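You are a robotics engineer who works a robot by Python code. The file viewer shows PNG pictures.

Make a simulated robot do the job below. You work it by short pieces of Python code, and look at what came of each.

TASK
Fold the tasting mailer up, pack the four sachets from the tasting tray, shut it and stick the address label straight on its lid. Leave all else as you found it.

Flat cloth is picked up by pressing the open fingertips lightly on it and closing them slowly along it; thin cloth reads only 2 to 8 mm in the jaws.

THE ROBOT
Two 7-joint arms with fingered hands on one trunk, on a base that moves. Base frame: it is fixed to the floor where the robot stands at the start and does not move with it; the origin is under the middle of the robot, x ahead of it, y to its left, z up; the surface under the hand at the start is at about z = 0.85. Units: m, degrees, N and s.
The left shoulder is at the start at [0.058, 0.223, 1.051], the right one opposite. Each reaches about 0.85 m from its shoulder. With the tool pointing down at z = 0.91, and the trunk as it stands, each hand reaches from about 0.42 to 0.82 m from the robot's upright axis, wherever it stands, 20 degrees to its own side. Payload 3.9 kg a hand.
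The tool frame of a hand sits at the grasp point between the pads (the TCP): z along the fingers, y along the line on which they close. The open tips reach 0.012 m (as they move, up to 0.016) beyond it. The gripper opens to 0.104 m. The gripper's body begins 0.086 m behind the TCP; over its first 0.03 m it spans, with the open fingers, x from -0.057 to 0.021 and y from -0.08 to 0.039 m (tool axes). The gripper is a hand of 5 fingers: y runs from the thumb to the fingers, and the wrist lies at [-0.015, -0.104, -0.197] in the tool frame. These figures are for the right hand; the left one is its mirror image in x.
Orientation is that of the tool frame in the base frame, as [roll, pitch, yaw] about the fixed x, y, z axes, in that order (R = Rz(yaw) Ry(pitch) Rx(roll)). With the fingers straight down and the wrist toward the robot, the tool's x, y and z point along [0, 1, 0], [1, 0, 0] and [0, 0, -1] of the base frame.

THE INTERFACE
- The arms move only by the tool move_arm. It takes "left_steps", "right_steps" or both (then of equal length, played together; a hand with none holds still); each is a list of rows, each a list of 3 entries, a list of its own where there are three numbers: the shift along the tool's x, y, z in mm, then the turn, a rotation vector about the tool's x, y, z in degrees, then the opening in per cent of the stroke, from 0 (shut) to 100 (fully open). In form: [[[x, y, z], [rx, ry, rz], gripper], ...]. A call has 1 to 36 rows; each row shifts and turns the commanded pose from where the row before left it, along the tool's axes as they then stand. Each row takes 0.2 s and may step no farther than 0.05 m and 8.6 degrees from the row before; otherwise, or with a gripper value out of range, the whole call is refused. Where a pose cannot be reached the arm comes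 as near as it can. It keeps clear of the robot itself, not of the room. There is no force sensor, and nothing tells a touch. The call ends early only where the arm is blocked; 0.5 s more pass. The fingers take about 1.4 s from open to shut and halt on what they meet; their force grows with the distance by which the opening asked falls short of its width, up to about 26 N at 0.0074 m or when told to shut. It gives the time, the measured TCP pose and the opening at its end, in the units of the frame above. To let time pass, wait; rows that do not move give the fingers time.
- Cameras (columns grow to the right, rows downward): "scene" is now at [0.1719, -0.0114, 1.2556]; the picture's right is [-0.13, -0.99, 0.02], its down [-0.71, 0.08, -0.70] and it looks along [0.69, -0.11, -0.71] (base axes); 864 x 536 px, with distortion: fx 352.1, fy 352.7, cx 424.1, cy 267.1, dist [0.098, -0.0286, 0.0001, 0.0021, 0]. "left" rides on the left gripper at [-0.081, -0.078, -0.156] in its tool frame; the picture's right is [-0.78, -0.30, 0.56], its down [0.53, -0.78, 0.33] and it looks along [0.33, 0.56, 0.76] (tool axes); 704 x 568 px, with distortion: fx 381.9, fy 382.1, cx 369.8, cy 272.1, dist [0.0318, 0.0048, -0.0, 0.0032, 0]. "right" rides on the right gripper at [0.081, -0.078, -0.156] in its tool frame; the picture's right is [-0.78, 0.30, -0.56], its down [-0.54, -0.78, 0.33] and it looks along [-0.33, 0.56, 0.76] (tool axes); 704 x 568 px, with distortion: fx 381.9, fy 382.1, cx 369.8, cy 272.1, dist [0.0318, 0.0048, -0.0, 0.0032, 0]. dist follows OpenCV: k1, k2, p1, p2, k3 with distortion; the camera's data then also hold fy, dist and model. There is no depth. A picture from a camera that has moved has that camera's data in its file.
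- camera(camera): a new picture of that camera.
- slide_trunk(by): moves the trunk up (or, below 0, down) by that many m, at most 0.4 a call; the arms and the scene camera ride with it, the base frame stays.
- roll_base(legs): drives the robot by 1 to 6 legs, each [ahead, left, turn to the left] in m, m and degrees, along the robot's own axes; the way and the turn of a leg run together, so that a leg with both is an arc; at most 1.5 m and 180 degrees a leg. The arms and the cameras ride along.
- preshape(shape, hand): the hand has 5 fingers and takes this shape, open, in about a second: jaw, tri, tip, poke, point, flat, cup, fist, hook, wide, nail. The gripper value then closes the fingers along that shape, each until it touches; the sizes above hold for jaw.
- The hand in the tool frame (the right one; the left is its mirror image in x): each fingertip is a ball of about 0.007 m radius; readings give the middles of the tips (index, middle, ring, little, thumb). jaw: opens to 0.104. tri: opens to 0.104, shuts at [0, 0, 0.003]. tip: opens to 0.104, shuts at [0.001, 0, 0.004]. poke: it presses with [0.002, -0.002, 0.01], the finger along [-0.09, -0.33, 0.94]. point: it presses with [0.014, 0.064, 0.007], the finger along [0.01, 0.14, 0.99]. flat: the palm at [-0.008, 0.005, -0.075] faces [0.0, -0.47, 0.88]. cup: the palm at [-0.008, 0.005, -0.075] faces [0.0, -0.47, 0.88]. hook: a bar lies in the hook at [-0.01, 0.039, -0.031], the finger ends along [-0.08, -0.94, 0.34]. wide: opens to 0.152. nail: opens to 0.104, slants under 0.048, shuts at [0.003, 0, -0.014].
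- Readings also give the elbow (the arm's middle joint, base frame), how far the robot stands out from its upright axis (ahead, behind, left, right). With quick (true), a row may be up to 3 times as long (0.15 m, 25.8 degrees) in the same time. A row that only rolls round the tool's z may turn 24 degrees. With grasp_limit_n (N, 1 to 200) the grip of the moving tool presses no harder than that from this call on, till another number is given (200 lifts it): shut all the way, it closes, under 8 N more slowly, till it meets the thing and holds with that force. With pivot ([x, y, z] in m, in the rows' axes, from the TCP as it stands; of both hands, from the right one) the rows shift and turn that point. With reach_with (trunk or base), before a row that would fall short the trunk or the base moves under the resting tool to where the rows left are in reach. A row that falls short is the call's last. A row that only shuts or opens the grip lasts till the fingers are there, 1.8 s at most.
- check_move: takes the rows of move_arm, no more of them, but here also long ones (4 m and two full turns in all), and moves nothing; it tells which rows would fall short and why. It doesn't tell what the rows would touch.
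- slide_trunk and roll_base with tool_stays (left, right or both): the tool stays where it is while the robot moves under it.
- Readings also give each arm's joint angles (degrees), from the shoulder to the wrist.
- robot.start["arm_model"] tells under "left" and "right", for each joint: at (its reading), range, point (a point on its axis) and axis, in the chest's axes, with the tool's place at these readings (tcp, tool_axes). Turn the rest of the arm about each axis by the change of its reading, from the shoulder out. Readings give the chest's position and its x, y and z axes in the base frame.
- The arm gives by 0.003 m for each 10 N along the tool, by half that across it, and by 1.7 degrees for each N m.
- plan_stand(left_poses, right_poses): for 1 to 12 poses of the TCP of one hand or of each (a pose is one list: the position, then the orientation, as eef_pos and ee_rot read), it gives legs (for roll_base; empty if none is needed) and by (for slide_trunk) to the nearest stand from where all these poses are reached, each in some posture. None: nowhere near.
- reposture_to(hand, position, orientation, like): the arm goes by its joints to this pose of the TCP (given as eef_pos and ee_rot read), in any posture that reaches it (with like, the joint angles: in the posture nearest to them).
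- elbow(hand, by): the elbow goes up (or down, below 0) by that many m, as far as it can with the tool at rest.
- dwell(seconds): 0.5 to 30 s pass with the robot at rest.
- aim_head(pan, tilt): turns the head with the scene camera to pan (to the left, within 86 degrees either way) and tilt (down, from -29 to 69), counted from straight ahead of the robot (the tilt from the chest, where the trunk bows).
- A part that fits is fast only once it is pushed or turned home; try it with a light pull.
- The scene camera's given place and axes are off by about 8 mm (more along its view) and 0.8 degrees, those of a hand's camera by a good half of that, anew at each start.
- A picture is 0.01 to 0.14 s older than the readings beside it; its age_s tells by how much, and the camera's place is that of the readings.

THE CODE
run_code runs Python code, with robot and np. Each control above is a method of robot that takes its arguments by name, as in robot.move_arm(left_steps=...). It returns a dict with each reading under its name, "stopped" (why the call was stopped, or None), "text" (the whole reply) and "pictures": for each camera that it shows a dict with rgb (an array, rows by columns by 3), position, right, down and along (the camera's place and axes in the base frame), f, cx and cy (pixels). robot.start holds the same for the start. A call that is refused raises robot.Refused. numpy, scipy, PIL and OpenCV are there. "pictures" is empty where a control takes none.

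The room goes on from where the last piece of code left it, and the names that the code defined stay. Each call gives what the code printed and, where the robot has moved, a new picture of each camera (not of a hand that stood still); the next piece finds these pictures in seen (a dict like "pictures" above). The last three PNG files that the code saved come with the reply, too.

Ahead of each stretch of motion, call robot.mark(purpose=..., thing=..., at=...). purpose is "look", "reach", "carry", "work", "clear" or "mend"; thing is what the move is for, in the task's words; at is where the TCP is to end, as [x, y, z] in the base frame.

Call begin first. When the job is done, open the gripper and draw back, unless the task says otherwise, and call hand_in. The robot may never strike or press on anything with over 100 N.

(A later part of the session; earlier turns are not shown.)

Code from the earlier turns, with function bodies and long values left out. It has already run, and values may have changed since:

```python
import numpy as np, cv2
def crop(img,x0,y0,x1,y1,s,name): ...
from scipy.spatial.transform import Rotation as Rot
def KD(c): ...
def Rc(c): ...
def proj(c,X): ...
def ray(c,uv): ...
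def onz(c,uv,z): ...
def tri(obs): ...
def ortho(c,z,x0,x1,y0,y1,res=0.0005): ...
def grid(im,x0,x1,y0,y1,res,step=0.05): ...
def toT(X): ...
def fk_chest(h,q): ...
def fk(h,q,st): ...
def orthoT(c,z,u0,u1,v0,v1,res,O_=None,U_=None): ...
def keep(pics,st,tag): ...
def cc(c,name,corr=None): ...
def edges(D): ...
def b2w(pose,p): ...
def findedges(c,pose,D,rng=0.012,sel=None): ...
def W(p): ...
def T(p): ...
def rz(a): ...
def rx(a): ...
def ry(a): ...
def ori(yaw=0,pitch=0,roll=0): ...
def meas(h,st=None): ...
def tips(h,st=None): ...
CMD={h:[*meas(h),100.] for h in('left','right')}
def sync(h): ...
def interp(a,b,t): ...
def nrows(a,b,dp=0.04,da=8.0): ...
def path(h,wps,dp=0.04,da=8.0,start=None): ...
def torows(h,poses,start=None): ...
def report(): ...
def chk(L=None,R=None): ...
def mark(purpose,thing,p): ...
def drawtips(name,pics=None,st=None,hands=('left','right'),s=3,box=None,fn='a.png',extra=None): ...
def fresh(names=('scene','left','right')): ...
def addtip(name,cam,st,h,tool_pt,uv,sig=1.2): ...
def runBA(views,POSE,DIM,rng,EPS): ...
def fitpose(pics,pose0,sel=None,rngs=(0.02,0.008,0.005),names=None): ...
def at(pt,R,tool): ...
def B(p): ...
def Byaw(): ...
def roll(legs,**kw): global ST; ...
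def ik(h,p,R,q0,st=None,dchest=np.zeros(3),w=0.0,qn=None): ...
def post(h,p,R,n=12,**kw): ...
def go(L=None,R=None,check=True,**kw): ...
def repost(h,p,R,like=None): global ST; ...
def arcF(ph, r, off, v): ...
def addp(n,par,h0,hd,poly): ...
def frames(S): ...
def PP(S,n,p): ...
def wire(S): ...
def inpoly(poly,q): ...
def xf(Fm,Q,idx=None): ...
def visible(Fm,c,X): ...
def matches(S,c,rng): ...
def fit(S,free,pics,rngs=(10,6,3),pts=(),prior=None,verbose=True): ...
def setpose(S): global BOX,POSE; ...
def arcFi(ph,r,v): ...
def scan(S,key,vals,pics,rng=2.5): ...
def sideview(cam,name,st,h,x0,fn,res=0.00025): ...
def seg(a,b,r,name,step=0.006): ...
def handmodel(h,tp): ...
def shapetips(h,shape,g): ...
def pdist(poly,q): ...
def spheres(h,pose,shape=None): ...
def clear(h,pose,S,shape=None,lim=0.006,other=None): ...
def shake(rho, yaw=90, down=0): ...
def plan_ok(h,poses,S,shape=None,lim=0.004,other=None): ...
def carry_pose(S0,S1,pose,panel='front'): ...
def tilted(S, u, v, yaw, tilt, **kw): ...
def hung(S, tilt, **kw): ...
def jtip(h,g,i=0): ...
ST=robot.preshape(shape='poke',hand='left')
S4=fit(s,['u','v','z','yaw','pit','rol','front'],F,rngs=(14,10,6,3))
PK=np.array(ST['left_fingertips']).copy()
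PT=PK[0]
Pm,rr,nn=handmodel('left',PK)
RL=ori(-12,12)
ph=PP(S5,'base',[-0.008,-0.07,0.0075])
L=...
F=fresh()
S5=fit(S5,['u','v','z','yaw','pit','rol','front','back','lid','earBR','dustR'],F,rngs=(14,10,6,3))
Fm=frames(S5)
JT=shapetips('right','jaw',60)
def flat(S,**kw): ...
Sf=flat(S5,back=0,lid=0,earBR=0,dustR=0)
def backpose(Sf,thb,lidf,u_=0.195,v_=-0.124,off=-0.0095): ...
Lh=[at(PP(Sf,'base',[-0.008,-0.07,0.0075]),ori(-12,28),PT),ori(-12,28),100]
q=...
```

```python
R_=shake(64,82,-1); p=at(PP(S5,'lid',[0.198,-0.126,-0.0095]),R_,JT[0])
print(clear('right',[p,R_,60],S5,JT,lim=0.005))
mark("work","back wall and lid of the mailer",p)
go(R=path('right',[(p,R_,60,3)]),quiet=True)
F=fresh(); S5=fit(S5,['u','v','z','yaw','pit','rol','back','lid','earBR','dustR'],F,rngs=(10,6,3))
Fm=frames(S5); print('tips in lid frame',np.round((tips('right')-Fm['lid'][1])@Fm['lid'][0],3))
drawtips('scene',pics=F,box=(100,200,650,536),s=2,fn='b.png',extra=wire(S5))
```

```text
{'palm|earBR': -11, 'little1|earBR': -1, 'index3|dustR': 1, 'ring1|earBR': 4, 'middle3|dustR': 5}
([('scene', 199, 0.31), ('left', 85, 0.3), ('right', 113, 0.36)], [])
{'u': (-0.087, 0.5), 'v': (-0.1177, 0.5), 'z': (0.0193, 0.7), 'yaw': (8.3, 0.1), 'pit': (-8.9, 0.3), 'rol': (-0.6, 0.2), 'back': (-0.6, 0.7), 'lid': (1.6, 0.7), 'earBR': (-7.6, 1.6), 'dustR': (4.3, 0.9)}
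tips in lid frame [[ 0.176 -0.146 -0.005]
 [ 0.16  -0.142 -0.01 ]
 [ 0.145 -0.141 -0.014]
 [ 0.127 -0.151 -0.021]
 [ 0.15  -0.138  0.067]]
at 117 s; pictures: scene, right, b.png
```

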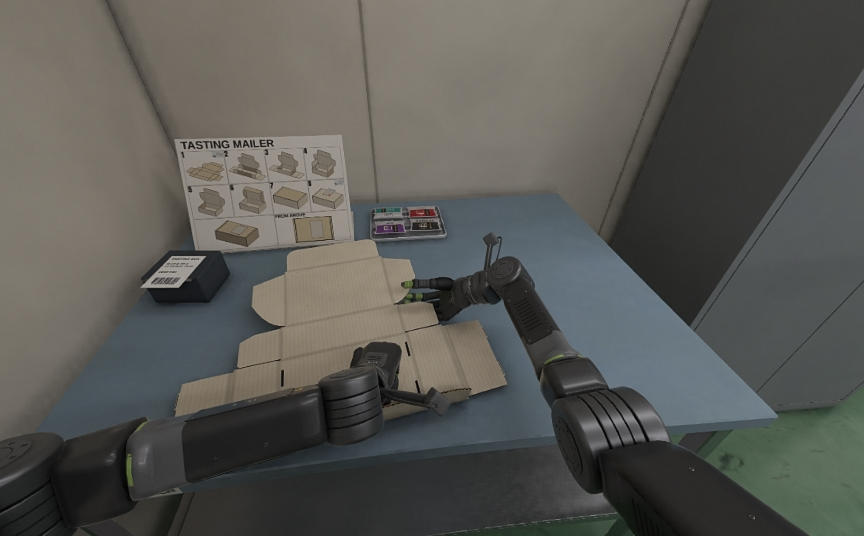

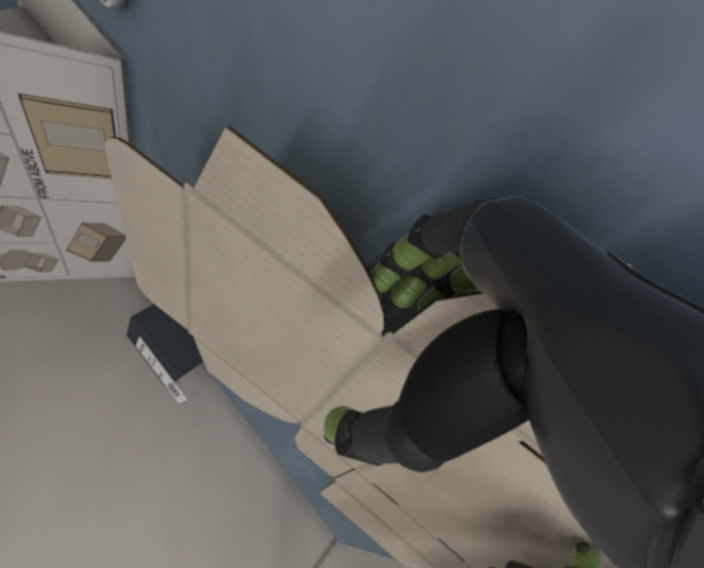

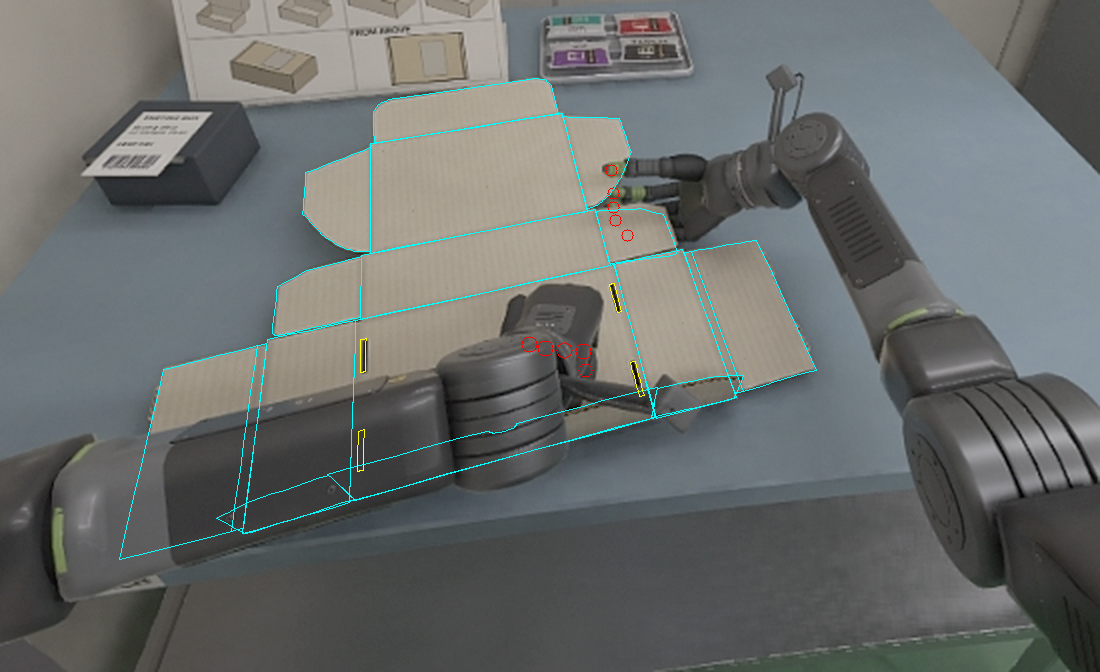

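```python
Sf=flat(S5,back=0,lid=0,earBR=0,dustR=0)
tl=tips('left')[0]; print(tl, (tl-[Sf['u'],Sf['v'],0])@rz(Sf['yaw']))
pl=CMD['left'][0]+[0.006,0.001,0.0105-tl[2]-0.0045]
mark("work","base of the mailer",pl)
go(L=path('left',[(pl,None,100,4)]))
F=fresh()
s=max([dict(Sf,back=b) for b in range(14,40,2)],key=lambda s:len(matches(s,cc(F['scene'],'scene'),3)))
S6=fit(s,['u','v','z','yaw','pit','rol','back','lid','earBR','dustR'],F,rngs=(14,10,6,3))
Fm=frames(S6); print('tips in lid frame',np.round((tips('right')-Fm['lid'][1])@Fm['lid'][0],3))
drawtips('scene',pics=F,box=(100,160,650,536),s=2,fn='b.png',extra=wire(S6))
```

```text
[-0.10416555 -0.194107    0.0230343 ] [-0.02891034 -0.07310352  0.0230343 ]
t 118.6
left poke p [-0.0974 -0.1919  0.0152] err mm [-0.6 -2.4  6.8] rot [-0.5 -0.4  0.2] w 0.0 elbow [-0.31  0.15  0.21] q [61.4, 24.5, -86.3, 103.8, 14.2, -70.7, 76.2]
   tips tool [[-3.1, -3.2, 1.3], [9.4, -4.9, -47.1], [24.3, -7.5, -54.4], [36.9, -7.8, -60.8], [-5.5, -2.8, -41.3]]
   tips bench [[-100.8, -194.3, 13.3], [-110.0, -179.2, 60.1], [-110.8, -163.7, 66.5], [-109.8, -151.0, 72.6], [-109.9, -194.5, 55.0]]
right jaw p [ 0.0852 -0.2369  0.0713] err mm [ 1.   2.7 -2.5] rot [ 0.2 -0.2  0.1] w 0.063 elbow [-0.31 -0.44  0.18] q [53.8, 3.3, -7.1, 37.9, 62.6, -66.8, 74.8]
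   tips tool [[6.1, 40.0, 5.3], [-10.9, 37.7, 3.4], [-26.8, 38.2, 0.1], [-43.6, 40.1, -11.9], [-0.4, -38.9, 3.2]]
   tips bench [[108.8, -234.1, 38.1], [92.4, -233.7, 32.7], [78.0, -234.9, 25.2], [62.3, -244.7, 16.0], [68.4, -232.0, 106.2]]
([('scene', 201, 0.58), ('left', 129, 0.63), ('right', 115, 0.43)], [])
{'u': (-0.0848, 0.3), 'v': (-0.1162, 0.4), 'z': (0.007, 0.4), 'yaw': (8.4, 0.1), 'pit': (-4.6, 0.2), 'rol': (0.1, 0.1), 'back': (11.1, 0.7), 'lid': (1.1, 0.8), 'earBR': (-3.4, 1.4), 'dustR': (14.0, 0.6)}
tips in lid frame [[ 0.178 -0.145 -0.002]
 [ 0.161 -0.142 -0.003]
 [ 0.145 -0.141 -0.006]
 [ 0.126 -0.149 -0.01 ]
 [ 0.159 -0.137  0.074]]
at 119 s; pictures: scene, left, b.png
```

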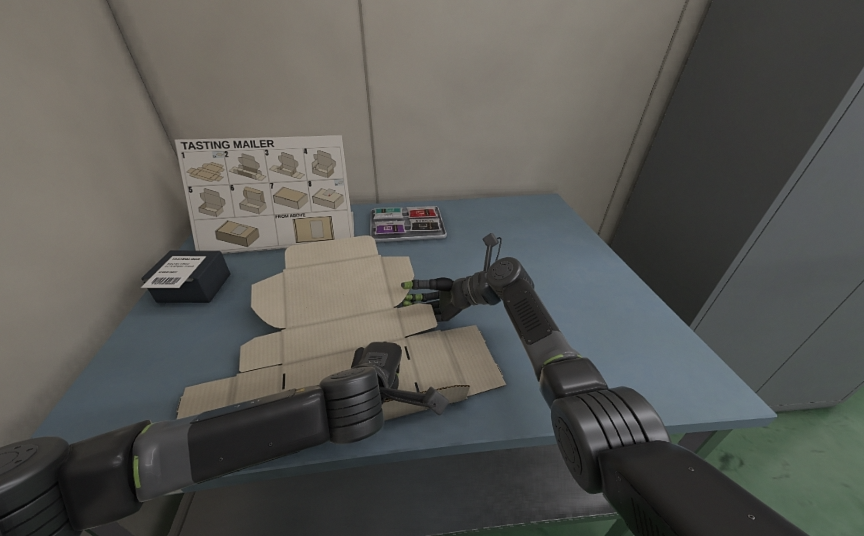

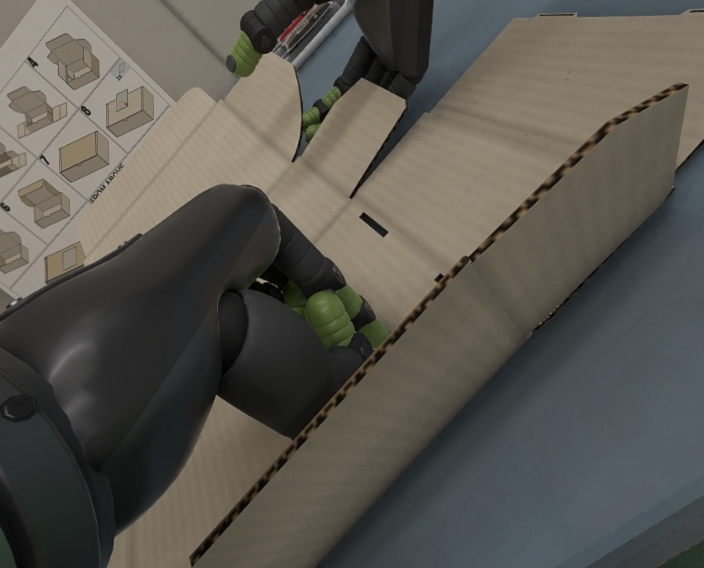

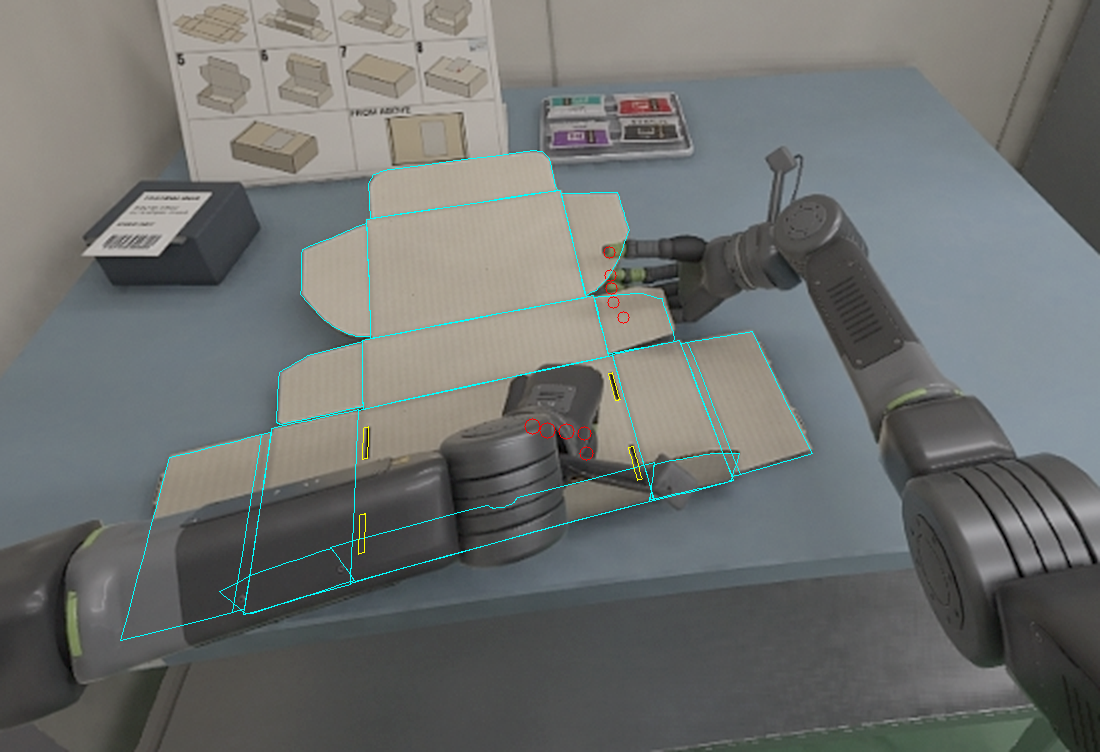

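```python
d=rz(S6['yaw'])@np.array([0.035,-0.005,0.0])
RL=ori(-8,15); tl=CMD['left'][0]+CMD['left'][1]@PT+d+[0,0,0.001]
go(L=path('left',[(at(tl,RL,PT),RL,100,4)]),quiet=True)
F=fresh(); S6=fit(dict(S6,pit=-1,back=16,z=0.004),['u','v','z','yaw','pit','rol','back','lid','earBR','dustR'],F,rngs=(10,6,3))
Fm=frames(S6); print('tips in lid frame',np.round((tips('right')-Fm['lid'][1])@Fm['lid'][0],3)); report()
drawtips('scene',pics=F,box=(100,160,650,536),s=2,fn='b.png',extra=wire(S6))
```

```text
([('scene', 223, 0.19), ('left', 101, 0.26), ('right', 98, 0.36)], [])
{'u': (-0.0796, 0.2), 'v': (-0.1176, 0.4), 'z': (0.004, 0.3), 'yaw': (9.2, 0.1), 'pit': (-2.2, 0.1), 'rol': (0.6, 0.1), 'back': (16.2, 0.7), 'lid': (3.5, 0.8), 'earBR': (-4.3, 1.5), 'dustR': (18.3, 0.6)}
tips in lid frame [[ 0.174 -0.147  0.008]
 [ 0.157 -0.143  0.006]
 [ 0.141 -0.142  0.002]
 [ 0.122 -0.15   0.002]
 [ 0.163 -0.137  0.083]]
left poke p [-0.0633 -0.1918  0.0135] err mm [-1.5 -2.6  4. ] rot [ 0.  -0.4  0.3] w 0.0 elbow [-0.31  0.13  0.2 ] q [61.6, 22.1, -85.8, 97.5, 11.5, -69.6, 78.2]
   tips tool [[-1.8, 0.1, 2.7], [9.4, -4.9, -47.1], [24.3, -7.5, -54.4], [36.9, -7.8, -60.8], [-5.6, -3.8, -41.6]]
   tips bench [[-62.8, -193.7, 10.9], [-78.7, -179.8, 57.7], [-80.8, -164.4, 64.0], [-80.9, -151.6, 70.0], [-78.4, -195.0, 52.7]]
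right jaw p [ 0.0854 -0.2383  0.0742] err mm [1.2 1.2 0.4] rot [-0.  -0.  -0.1] w 0.062 elbow [-0.3  -0.43  0.18] q [54.0, 3.3, -7.1, 37.7, 62.6, -66.6, 74.6]
   tips tool [[6.0, 37.4, 4.3], [-10.9, 37.7, 3.4], [-27.2, 40.0, 0.4], [-43.4, 40.1, -12.4], [-0.4, -38.9, 3.2]]
   tips bench [[107.7, -236.6, 43.3], [92.7, -235.2, 35.6], [78.8, -236.1, 26.3], [62.6, -246.7, 18.9], [68.4, -233.3, 109.0]]
at 120 s; pictures: scene, left, b.png
```

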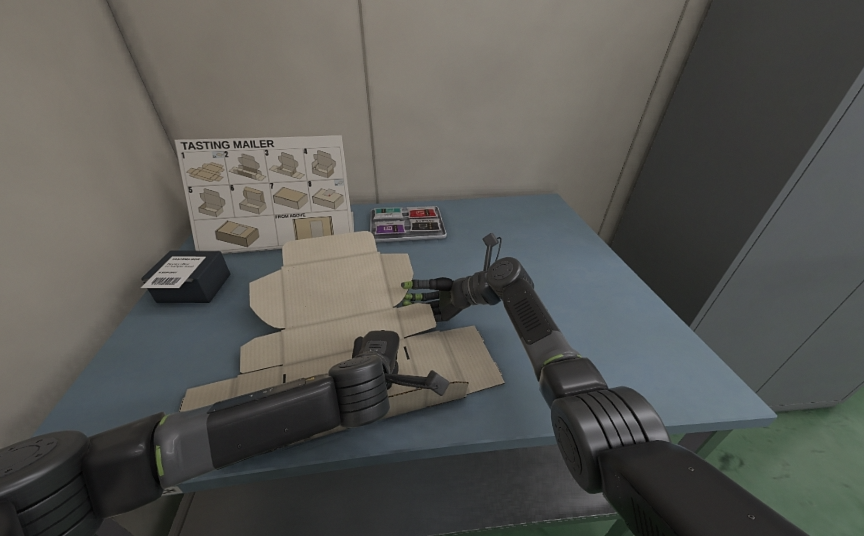

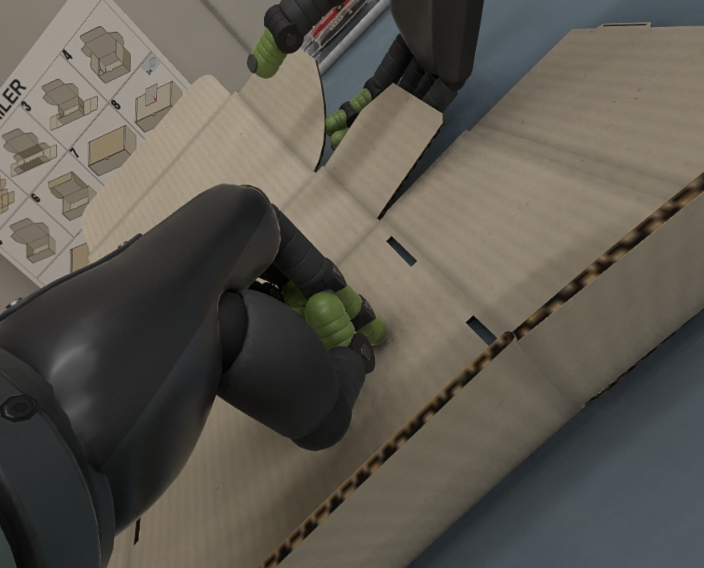

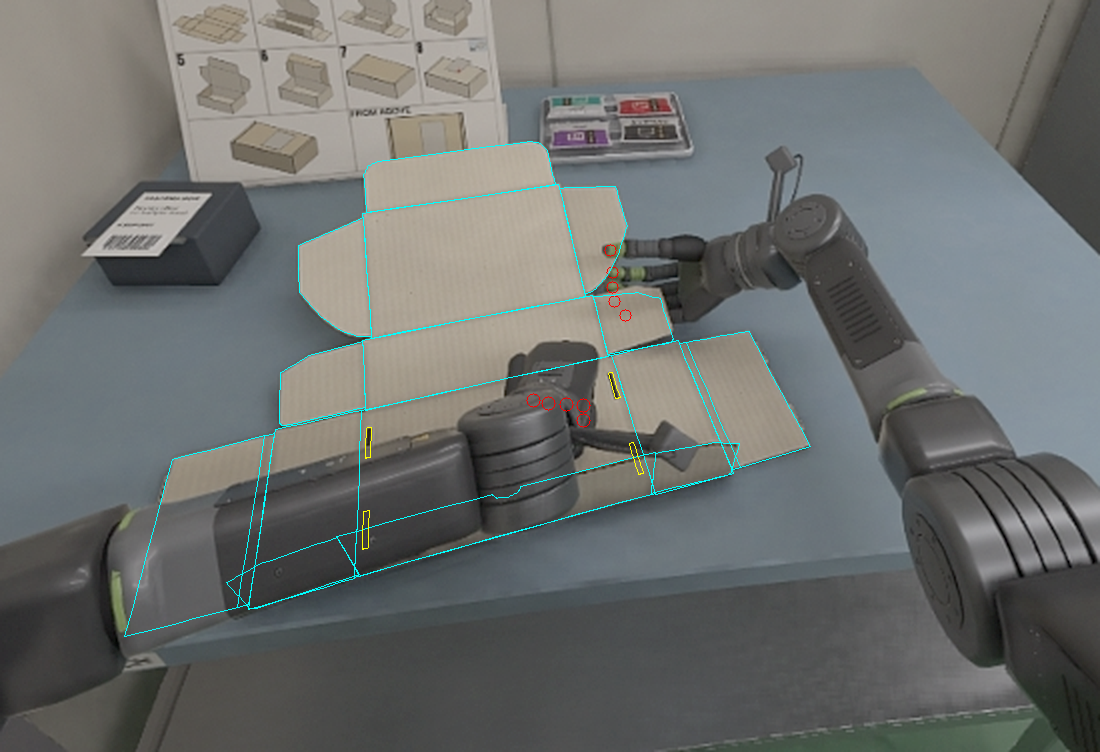

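```python
S6['earBR']=scan(S6,'earBR',list(range(-6,40,4)),F)
S6=fit(S6,['u','v','z','yaw','pit','rol','back','lid','earBR','dustR','dustL','earBL'],F,rngs=(5,3))
Fm=frames(S6)
for k in('dustR','earBR'): print('tips in',k,np.round((tips('right')-Fm[k][1])@Fm[k][0],3).tolist())
drawtips('right',pics=F,box=(200,100,560,460),s=3,fn='a.png',extra=wire(S6))
drawtips('left',pics=F,box=(240,0,500,240),s=5,fn='b.png',extra=wire(S6))
```

```text
earBR {-6: 13, -2: 11, 2: 12, 6: 15, 10: 15, 14: 16, 18: 11, 22: 13, 26: 10, 30: 9, 34: 8, 38: 29}
([('scene', 237, 0.27), ('left', 115, 0.33), ('right', 122, 0.44)], [])
{'u': (-0.0798, 0.2), 'v': (-0.1163, 0.4), 'z': (0.0042, 0.4), 'yaw': (9.0, 0.1), 'pit': (-2.0, 0.2), 'rol': (0.3, 0.1), 'back': (17.2, 0.7), 'lid': (2.5, 0.8), 'earBR': (36.0, 1.0), 'dustR': (17.1, 0.6), 'dustL': (0.7, 0.8), 'earBL': (-1.1, 0.9)}
tips in dustR [[0.174, -0.148, -0.005], [0.158, -0.144, -0.006], [0.141, -0.142, -0.009], [0.122, -0.149, -0.011], [0.163, -0.161, 0.07]]
tips in earBR [[0.174, -0.147, -0.011], [0.158, -0.142, -0.01], [0.141, -0.139, -0.013], [0.122, -0.144, -0.019], [0.159, -0.183, 0.055]]
at 120 s; pictures: a.png, b.png
```

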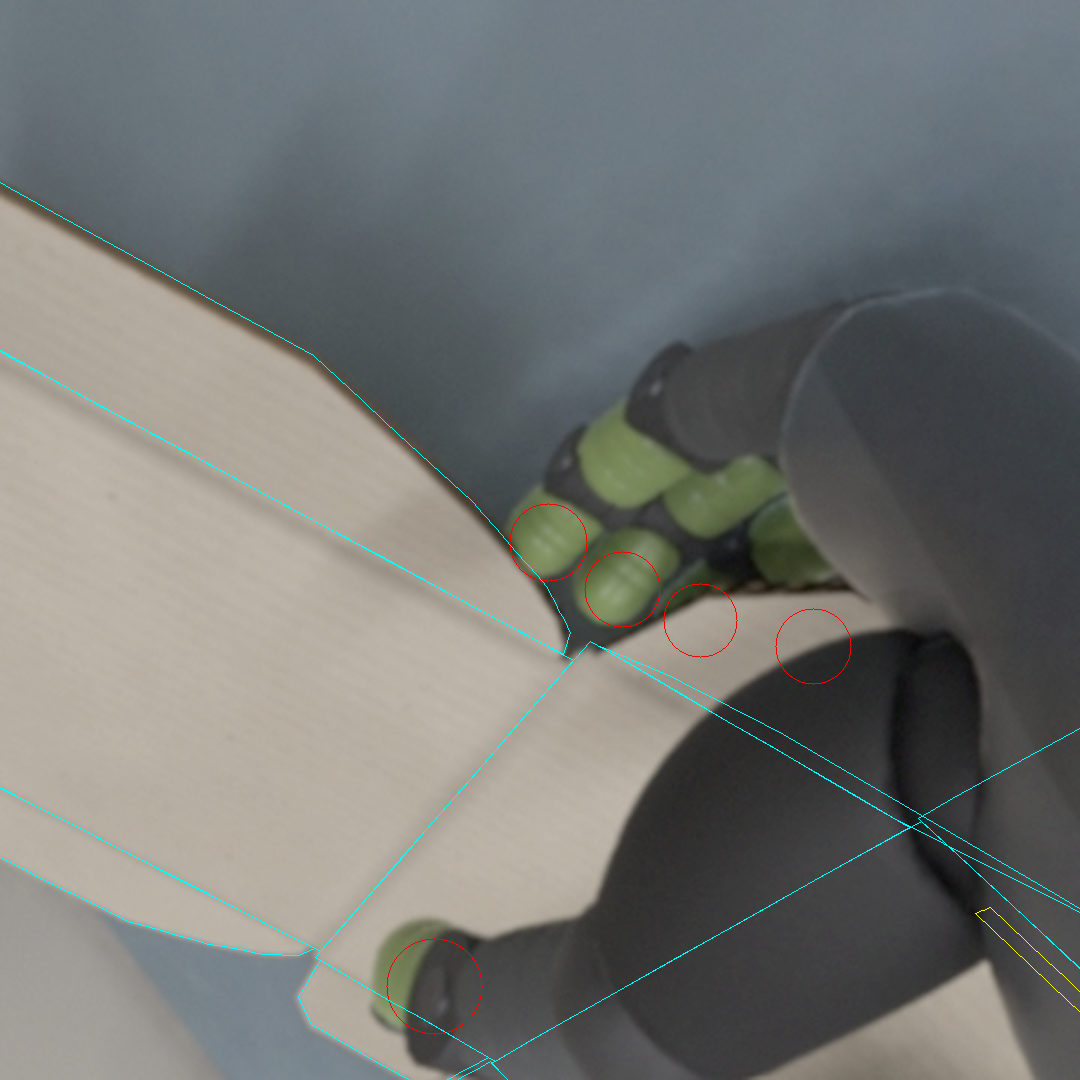

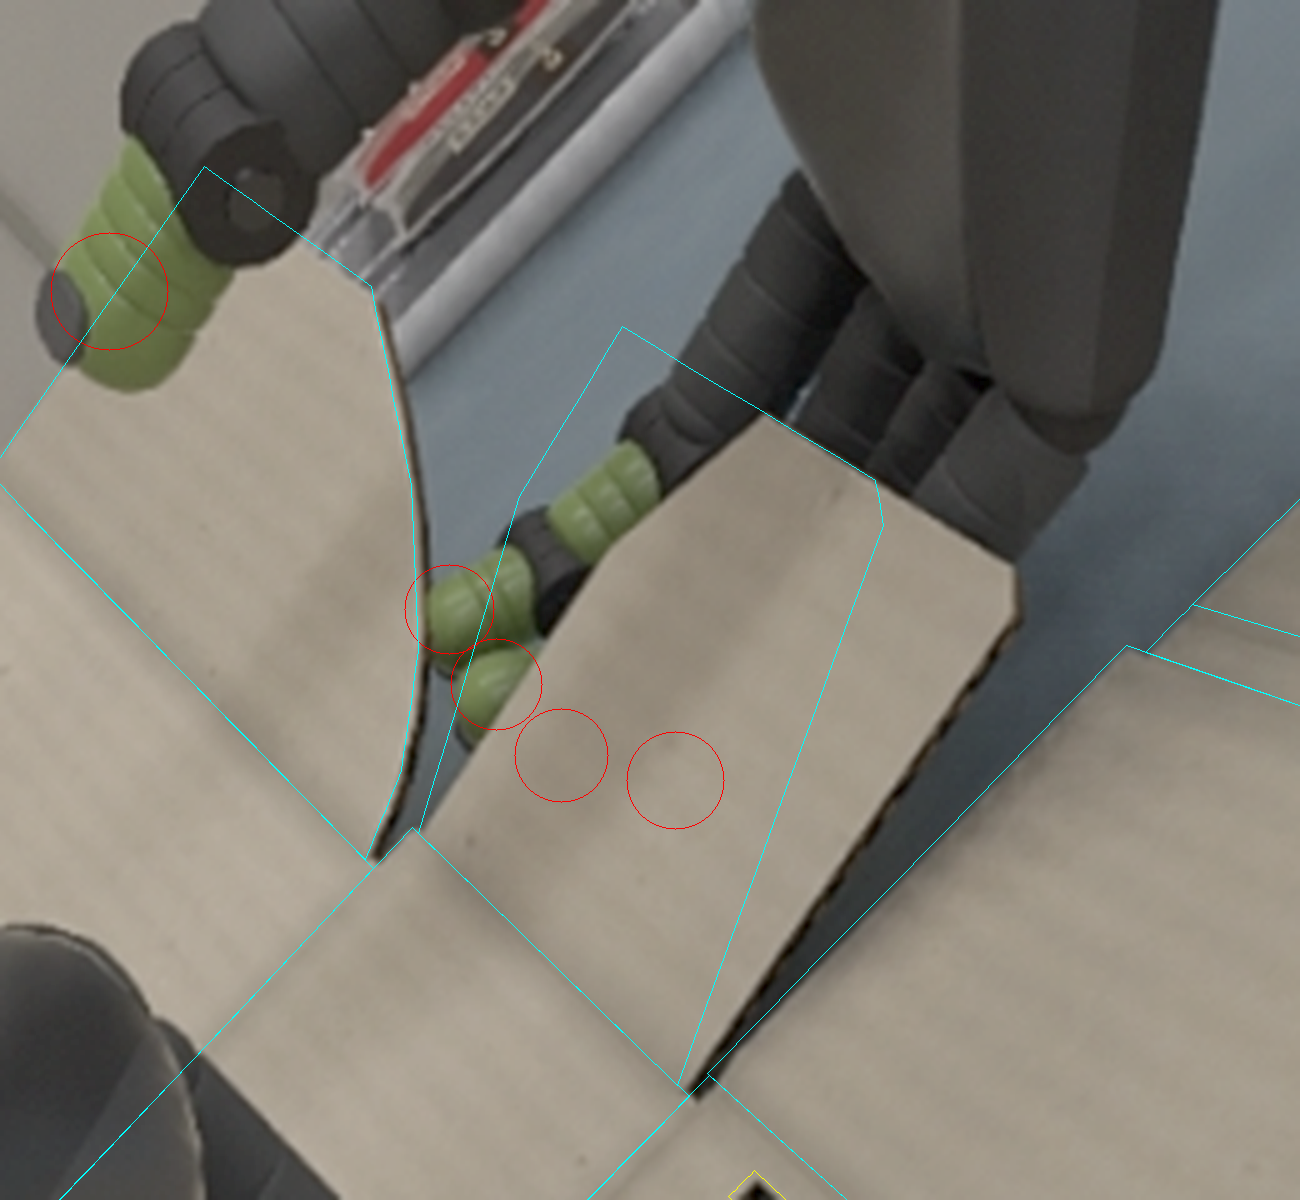

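```python
S6['earBR']=20
go(L=path('left',[(CMD['left'][0]+[0,0,-0.004],None,100,1)]),quiet=True)
tr=CMD['right'][0]+CMD['right'][1]@JT[2]+rz(S6['yaw'])@np.array([0.010,0.030,0.001])
R_=shake(68,84,-2); p=at(tr,R_,JT[2]); print(clear('right',[p,R_,60],dict(S6,back=29),JT,lim=0.005))
mark("work","back wall and lid of the mailer",p)
go(R=path('right',[(p,R_,60,5)]))
F=fresh()
s=max([dict(S6,back=b,yaw=y) for b in range(16,36,3) for y in (9,11,13)],key=lambda s:len(matches(s,cc(F['scene'],'scene'),3)))
S7=fit(s,['u','v','z','yaw','pit','rol','back','lid','earBR','dustR'],F,rngs=(10,6,3))
Fm=frames(S7); print('tips in lid frame',np.round((tips('right')-Fm['lid'][1])@Fm['lid'][0],3).tolist())
drawtips('scene',pics=F,box=(100,160,650,536),s=2,fn='a.png',extra=wire(S7))
drawtips('left',pics=F,box=(200,0,500,260),s=4,fn='b.png',extra=wire(S7))
```

```text
{'palm|earBR': -12, 'little1|earBR': 0, 'little3|earBR': 2, 'little3|back': 3}
t 122.5
left poke p [-0.0618 -0.188   0.0124] err mm [-0.   1.1  6.9] rot [-0.5  0.1 -0.2] w 0.0 elbow [-0.31  0.13  0.2 ] q [61.2, 22.0, -85.8, 97.1, 10.3, -69.6, 78.6]
   tips tool [[-1.1, 5.3, 5.8], [9.4, -4.9, -47.1], [24.3, -7.5, -54.4], [36.9, -7.8, -60.8], [-6.3, -3.5, -41.4]]
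   tips bench [[-55.4, -190.0, 8.2], [-77.7, -176.4, 56.5], [-80.1, -161.0, 62.8], [-80.4, -148.3, 68.9], [-77.0, -192.3, 51.4]]
right jaw p [ 0.0942 -0.2093  0.0733] err mm [ 1.5 -0.1 -0.8] rot [-0.1 -0.1 -0.2] w 0.0624 elbow [-0.28 -0.41  0.22] q [63.4, -0.3, -6.3, 19.2, 64.1, -65.0, 69.0]
   tips tool [[6.2, 37.0, 3.9], [-11.0, 39.9, 4.2], [-28.2, 37.9, 0.4], [-41.6, 37.8, -11.5], [-0.4, -38.9, 3.2]]
   tips bench [[114.3, -206.4, 41.5], [99.6, -204.3, 32.4], [82.6, -206.2, 27.6], [69.1, -216.6, 22.2], [79.4, -205.7, 109.2]]
([('scene', 247, 0.27), ('left', 87, 0.38), ('right', 75, 0.26)], [])
{'u': (-0.0892, 0.3), 'v': (-0.1145, 0.4), 'z': (0.0023, 0.4), 'yaw': (15.7, 0.1), 'pit': (-0.5, 0.2), 'rol': (0.4, 0.1), 'back': (19.9, 0.9), 'lid': (3.6, 1.1), 'earBR': (19.9, 1.5), 'dustR': (18.1, 0.7)}
tips in lid frame [[0.179, -0.143, 0.004], [0.163, -0.137, 0.001], [0.146, -0.135, 0.003], [0.129, -0.141, 0.005], [0.176, -0.133, 0.079]]
at 123 s; pictures: scene, right, left, a.png, b.png
```

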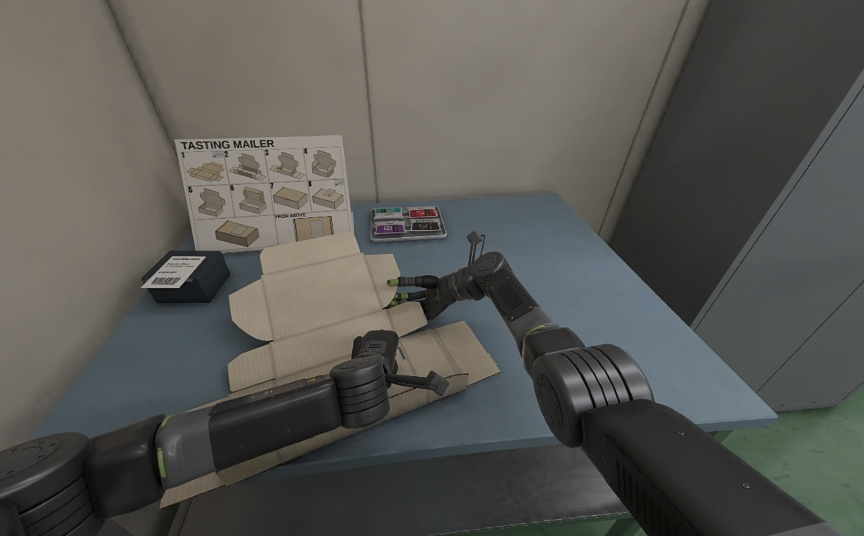

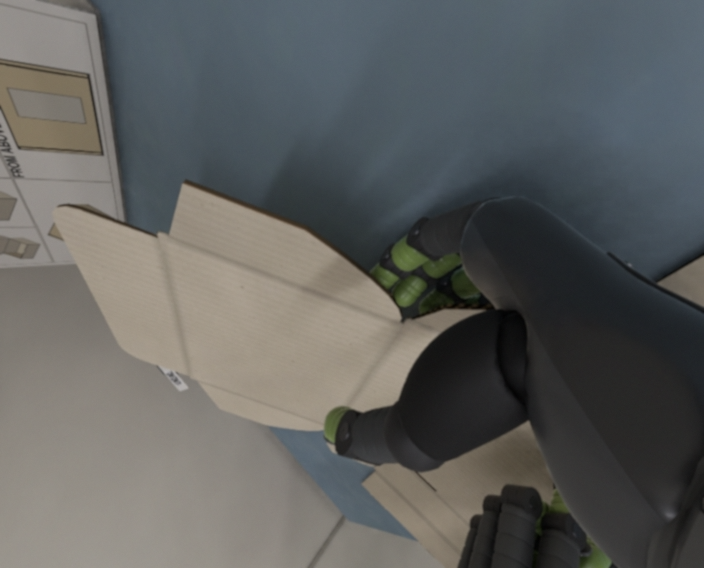

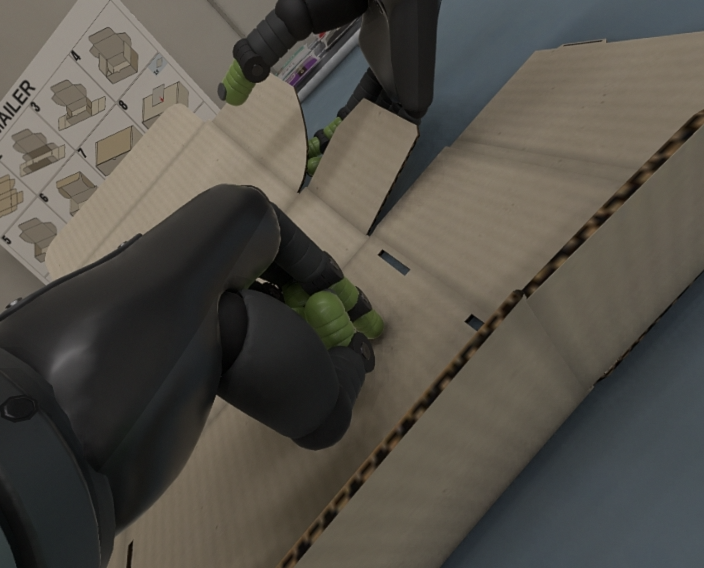

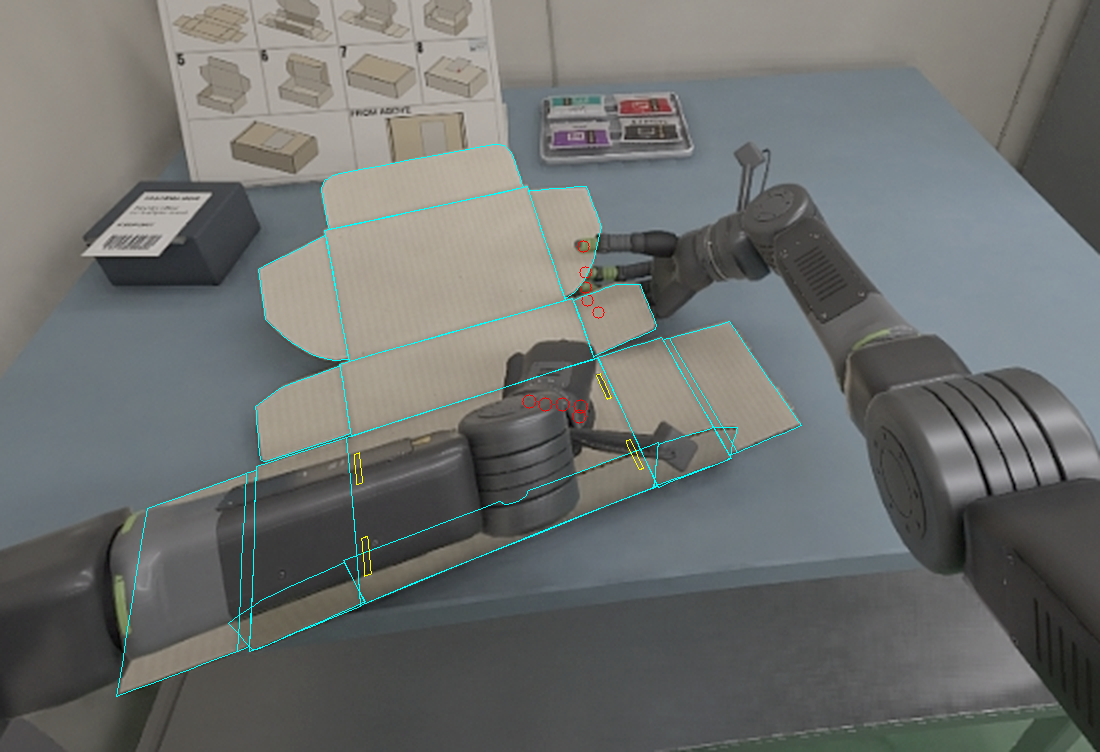

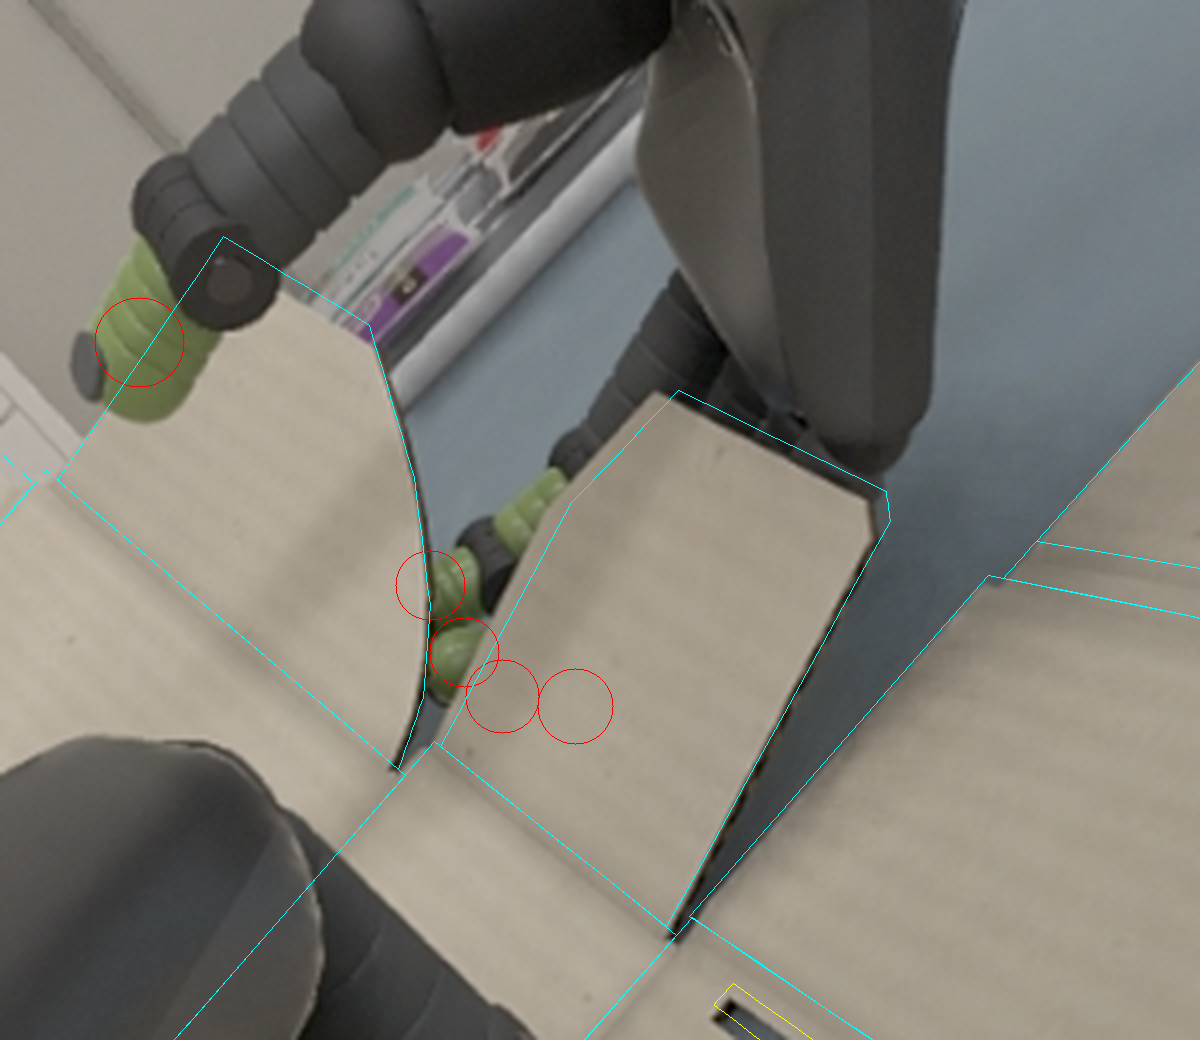

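```python
S7=dict(S7,z=0.0028,pit=0,rol=0)
G0=list(CMD['right']); R=[]
for b in (26,33,40,47,54,60):
    s=dict(S7,back=b); ps=carry_pose(S7,s,G0,'back')
    tp_=ps[0]+ps[1]@JT[1]; Rn=Rot.from_matrix(ps[1]@G0[1].T).as_rotvec()*0.85; Rr=Rot.from_rotvec(Rn).as_matrix()@G0[1]
    R.append([at(tp_,Rr,JT[1]),Rr,60])
mark("work","back wall and lid of the mailer",R[-1][0])
go(R=R)
F=fresh()
s=max([dict(S7,back=b,yaw=y) for b in range(36,64,4) for y in (13,15.7,18)],key=lambda s:len(matches(s,cc(F['scene'],'scene'),3)))
S8=fit(s,['u','v','yaw','back','lid','earBR','dustR'],F,rngs=(14,10,6,3))
Fm=frames(S8); print('tips in back frame',np.round((tips('right')-Fm['back'][1])@Fm['back'][0],3).tolist())
drawtips('scene',pics=F,box=(100,100,650,536),s=2,fn='a.png',extra=wire(S8))
drawtips('left',pics=F,box=(100,0,500,300),s=3,fn='b.png',extra=wire(S8))
```

```text
t 124.7
left poke p [-0.0624 -0.191   0.0116] err mm [-0.6 -1.9  6.1] rot [ 0.  -0.3  0.1] w 0.0 elbow [-0.31  0.13  0.2 ] q [61.2, 21.8, -85.8, 96.9, 11.0, -69.3, 78.4]
   tips tool [[-3.9, -10.8, -1.9], [9.4, -4.9, -47.1], [24.3, -7.5, -54.4], [36.9, -7.8, -60.8], [-6.5, -4.0, -41.5]]
   tips bench [[-73.8, -193.4, 10.7], [-77.8, -179.1, 55.8], [-80.0, -163.7, 62.1], [-80.2, -150.9, 68.1], [-77.8, -195.2, 50.7]]
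right jaw p [ 0.0377 -0.2243  0.1036] err mm [ 2.2  1.  -1.6] rot [ 0.   0.3 -0.4] w 0.0631 elbow [-0.37 -0.42  0.11] q [37.4, 0.6, 0.6, 57.3, 78.4, -60.2, 45.8]
   tips tool [[5.7, 38.1, 3.7], [-9.9, 39.2, 3.4], [-26.1, 38.7, 0.1], [-42.5, 42.2, -13.2], [-0.4, -38.9, 3.2]]
   tips bench [[72.3, -217.5, 87.6], [64.3, -214.3, 74.6], [54.5, -214.1, 61.2], [47.6, -223.2, 43.1], [5.7, -225.6, 125.9]]
([('scene', 295, 0.46), ('left', 69, 0.62), ('right', 28, 0.79)], [])
{'u': (-0.1067, 0.1), 'v': (-0.1158, 0.3), 'yaw': (15.4, 0.1), 'back': (46.2, 0.8), 'lid': (9.4, 1.5), 'earBR': (44.9, 1.8), 'dustR': (14.5, 3.8)}
tips in back frame [[0.187, -0.145, 0.011], [0.172, -0.14, 0.007], [0.156, -0.138, 0.005], [0.137, -0.144, -0.001], [0.168, -0.136, 0.085]]
at 125 s; pictures: scene, right, left, a.png, b.png
```

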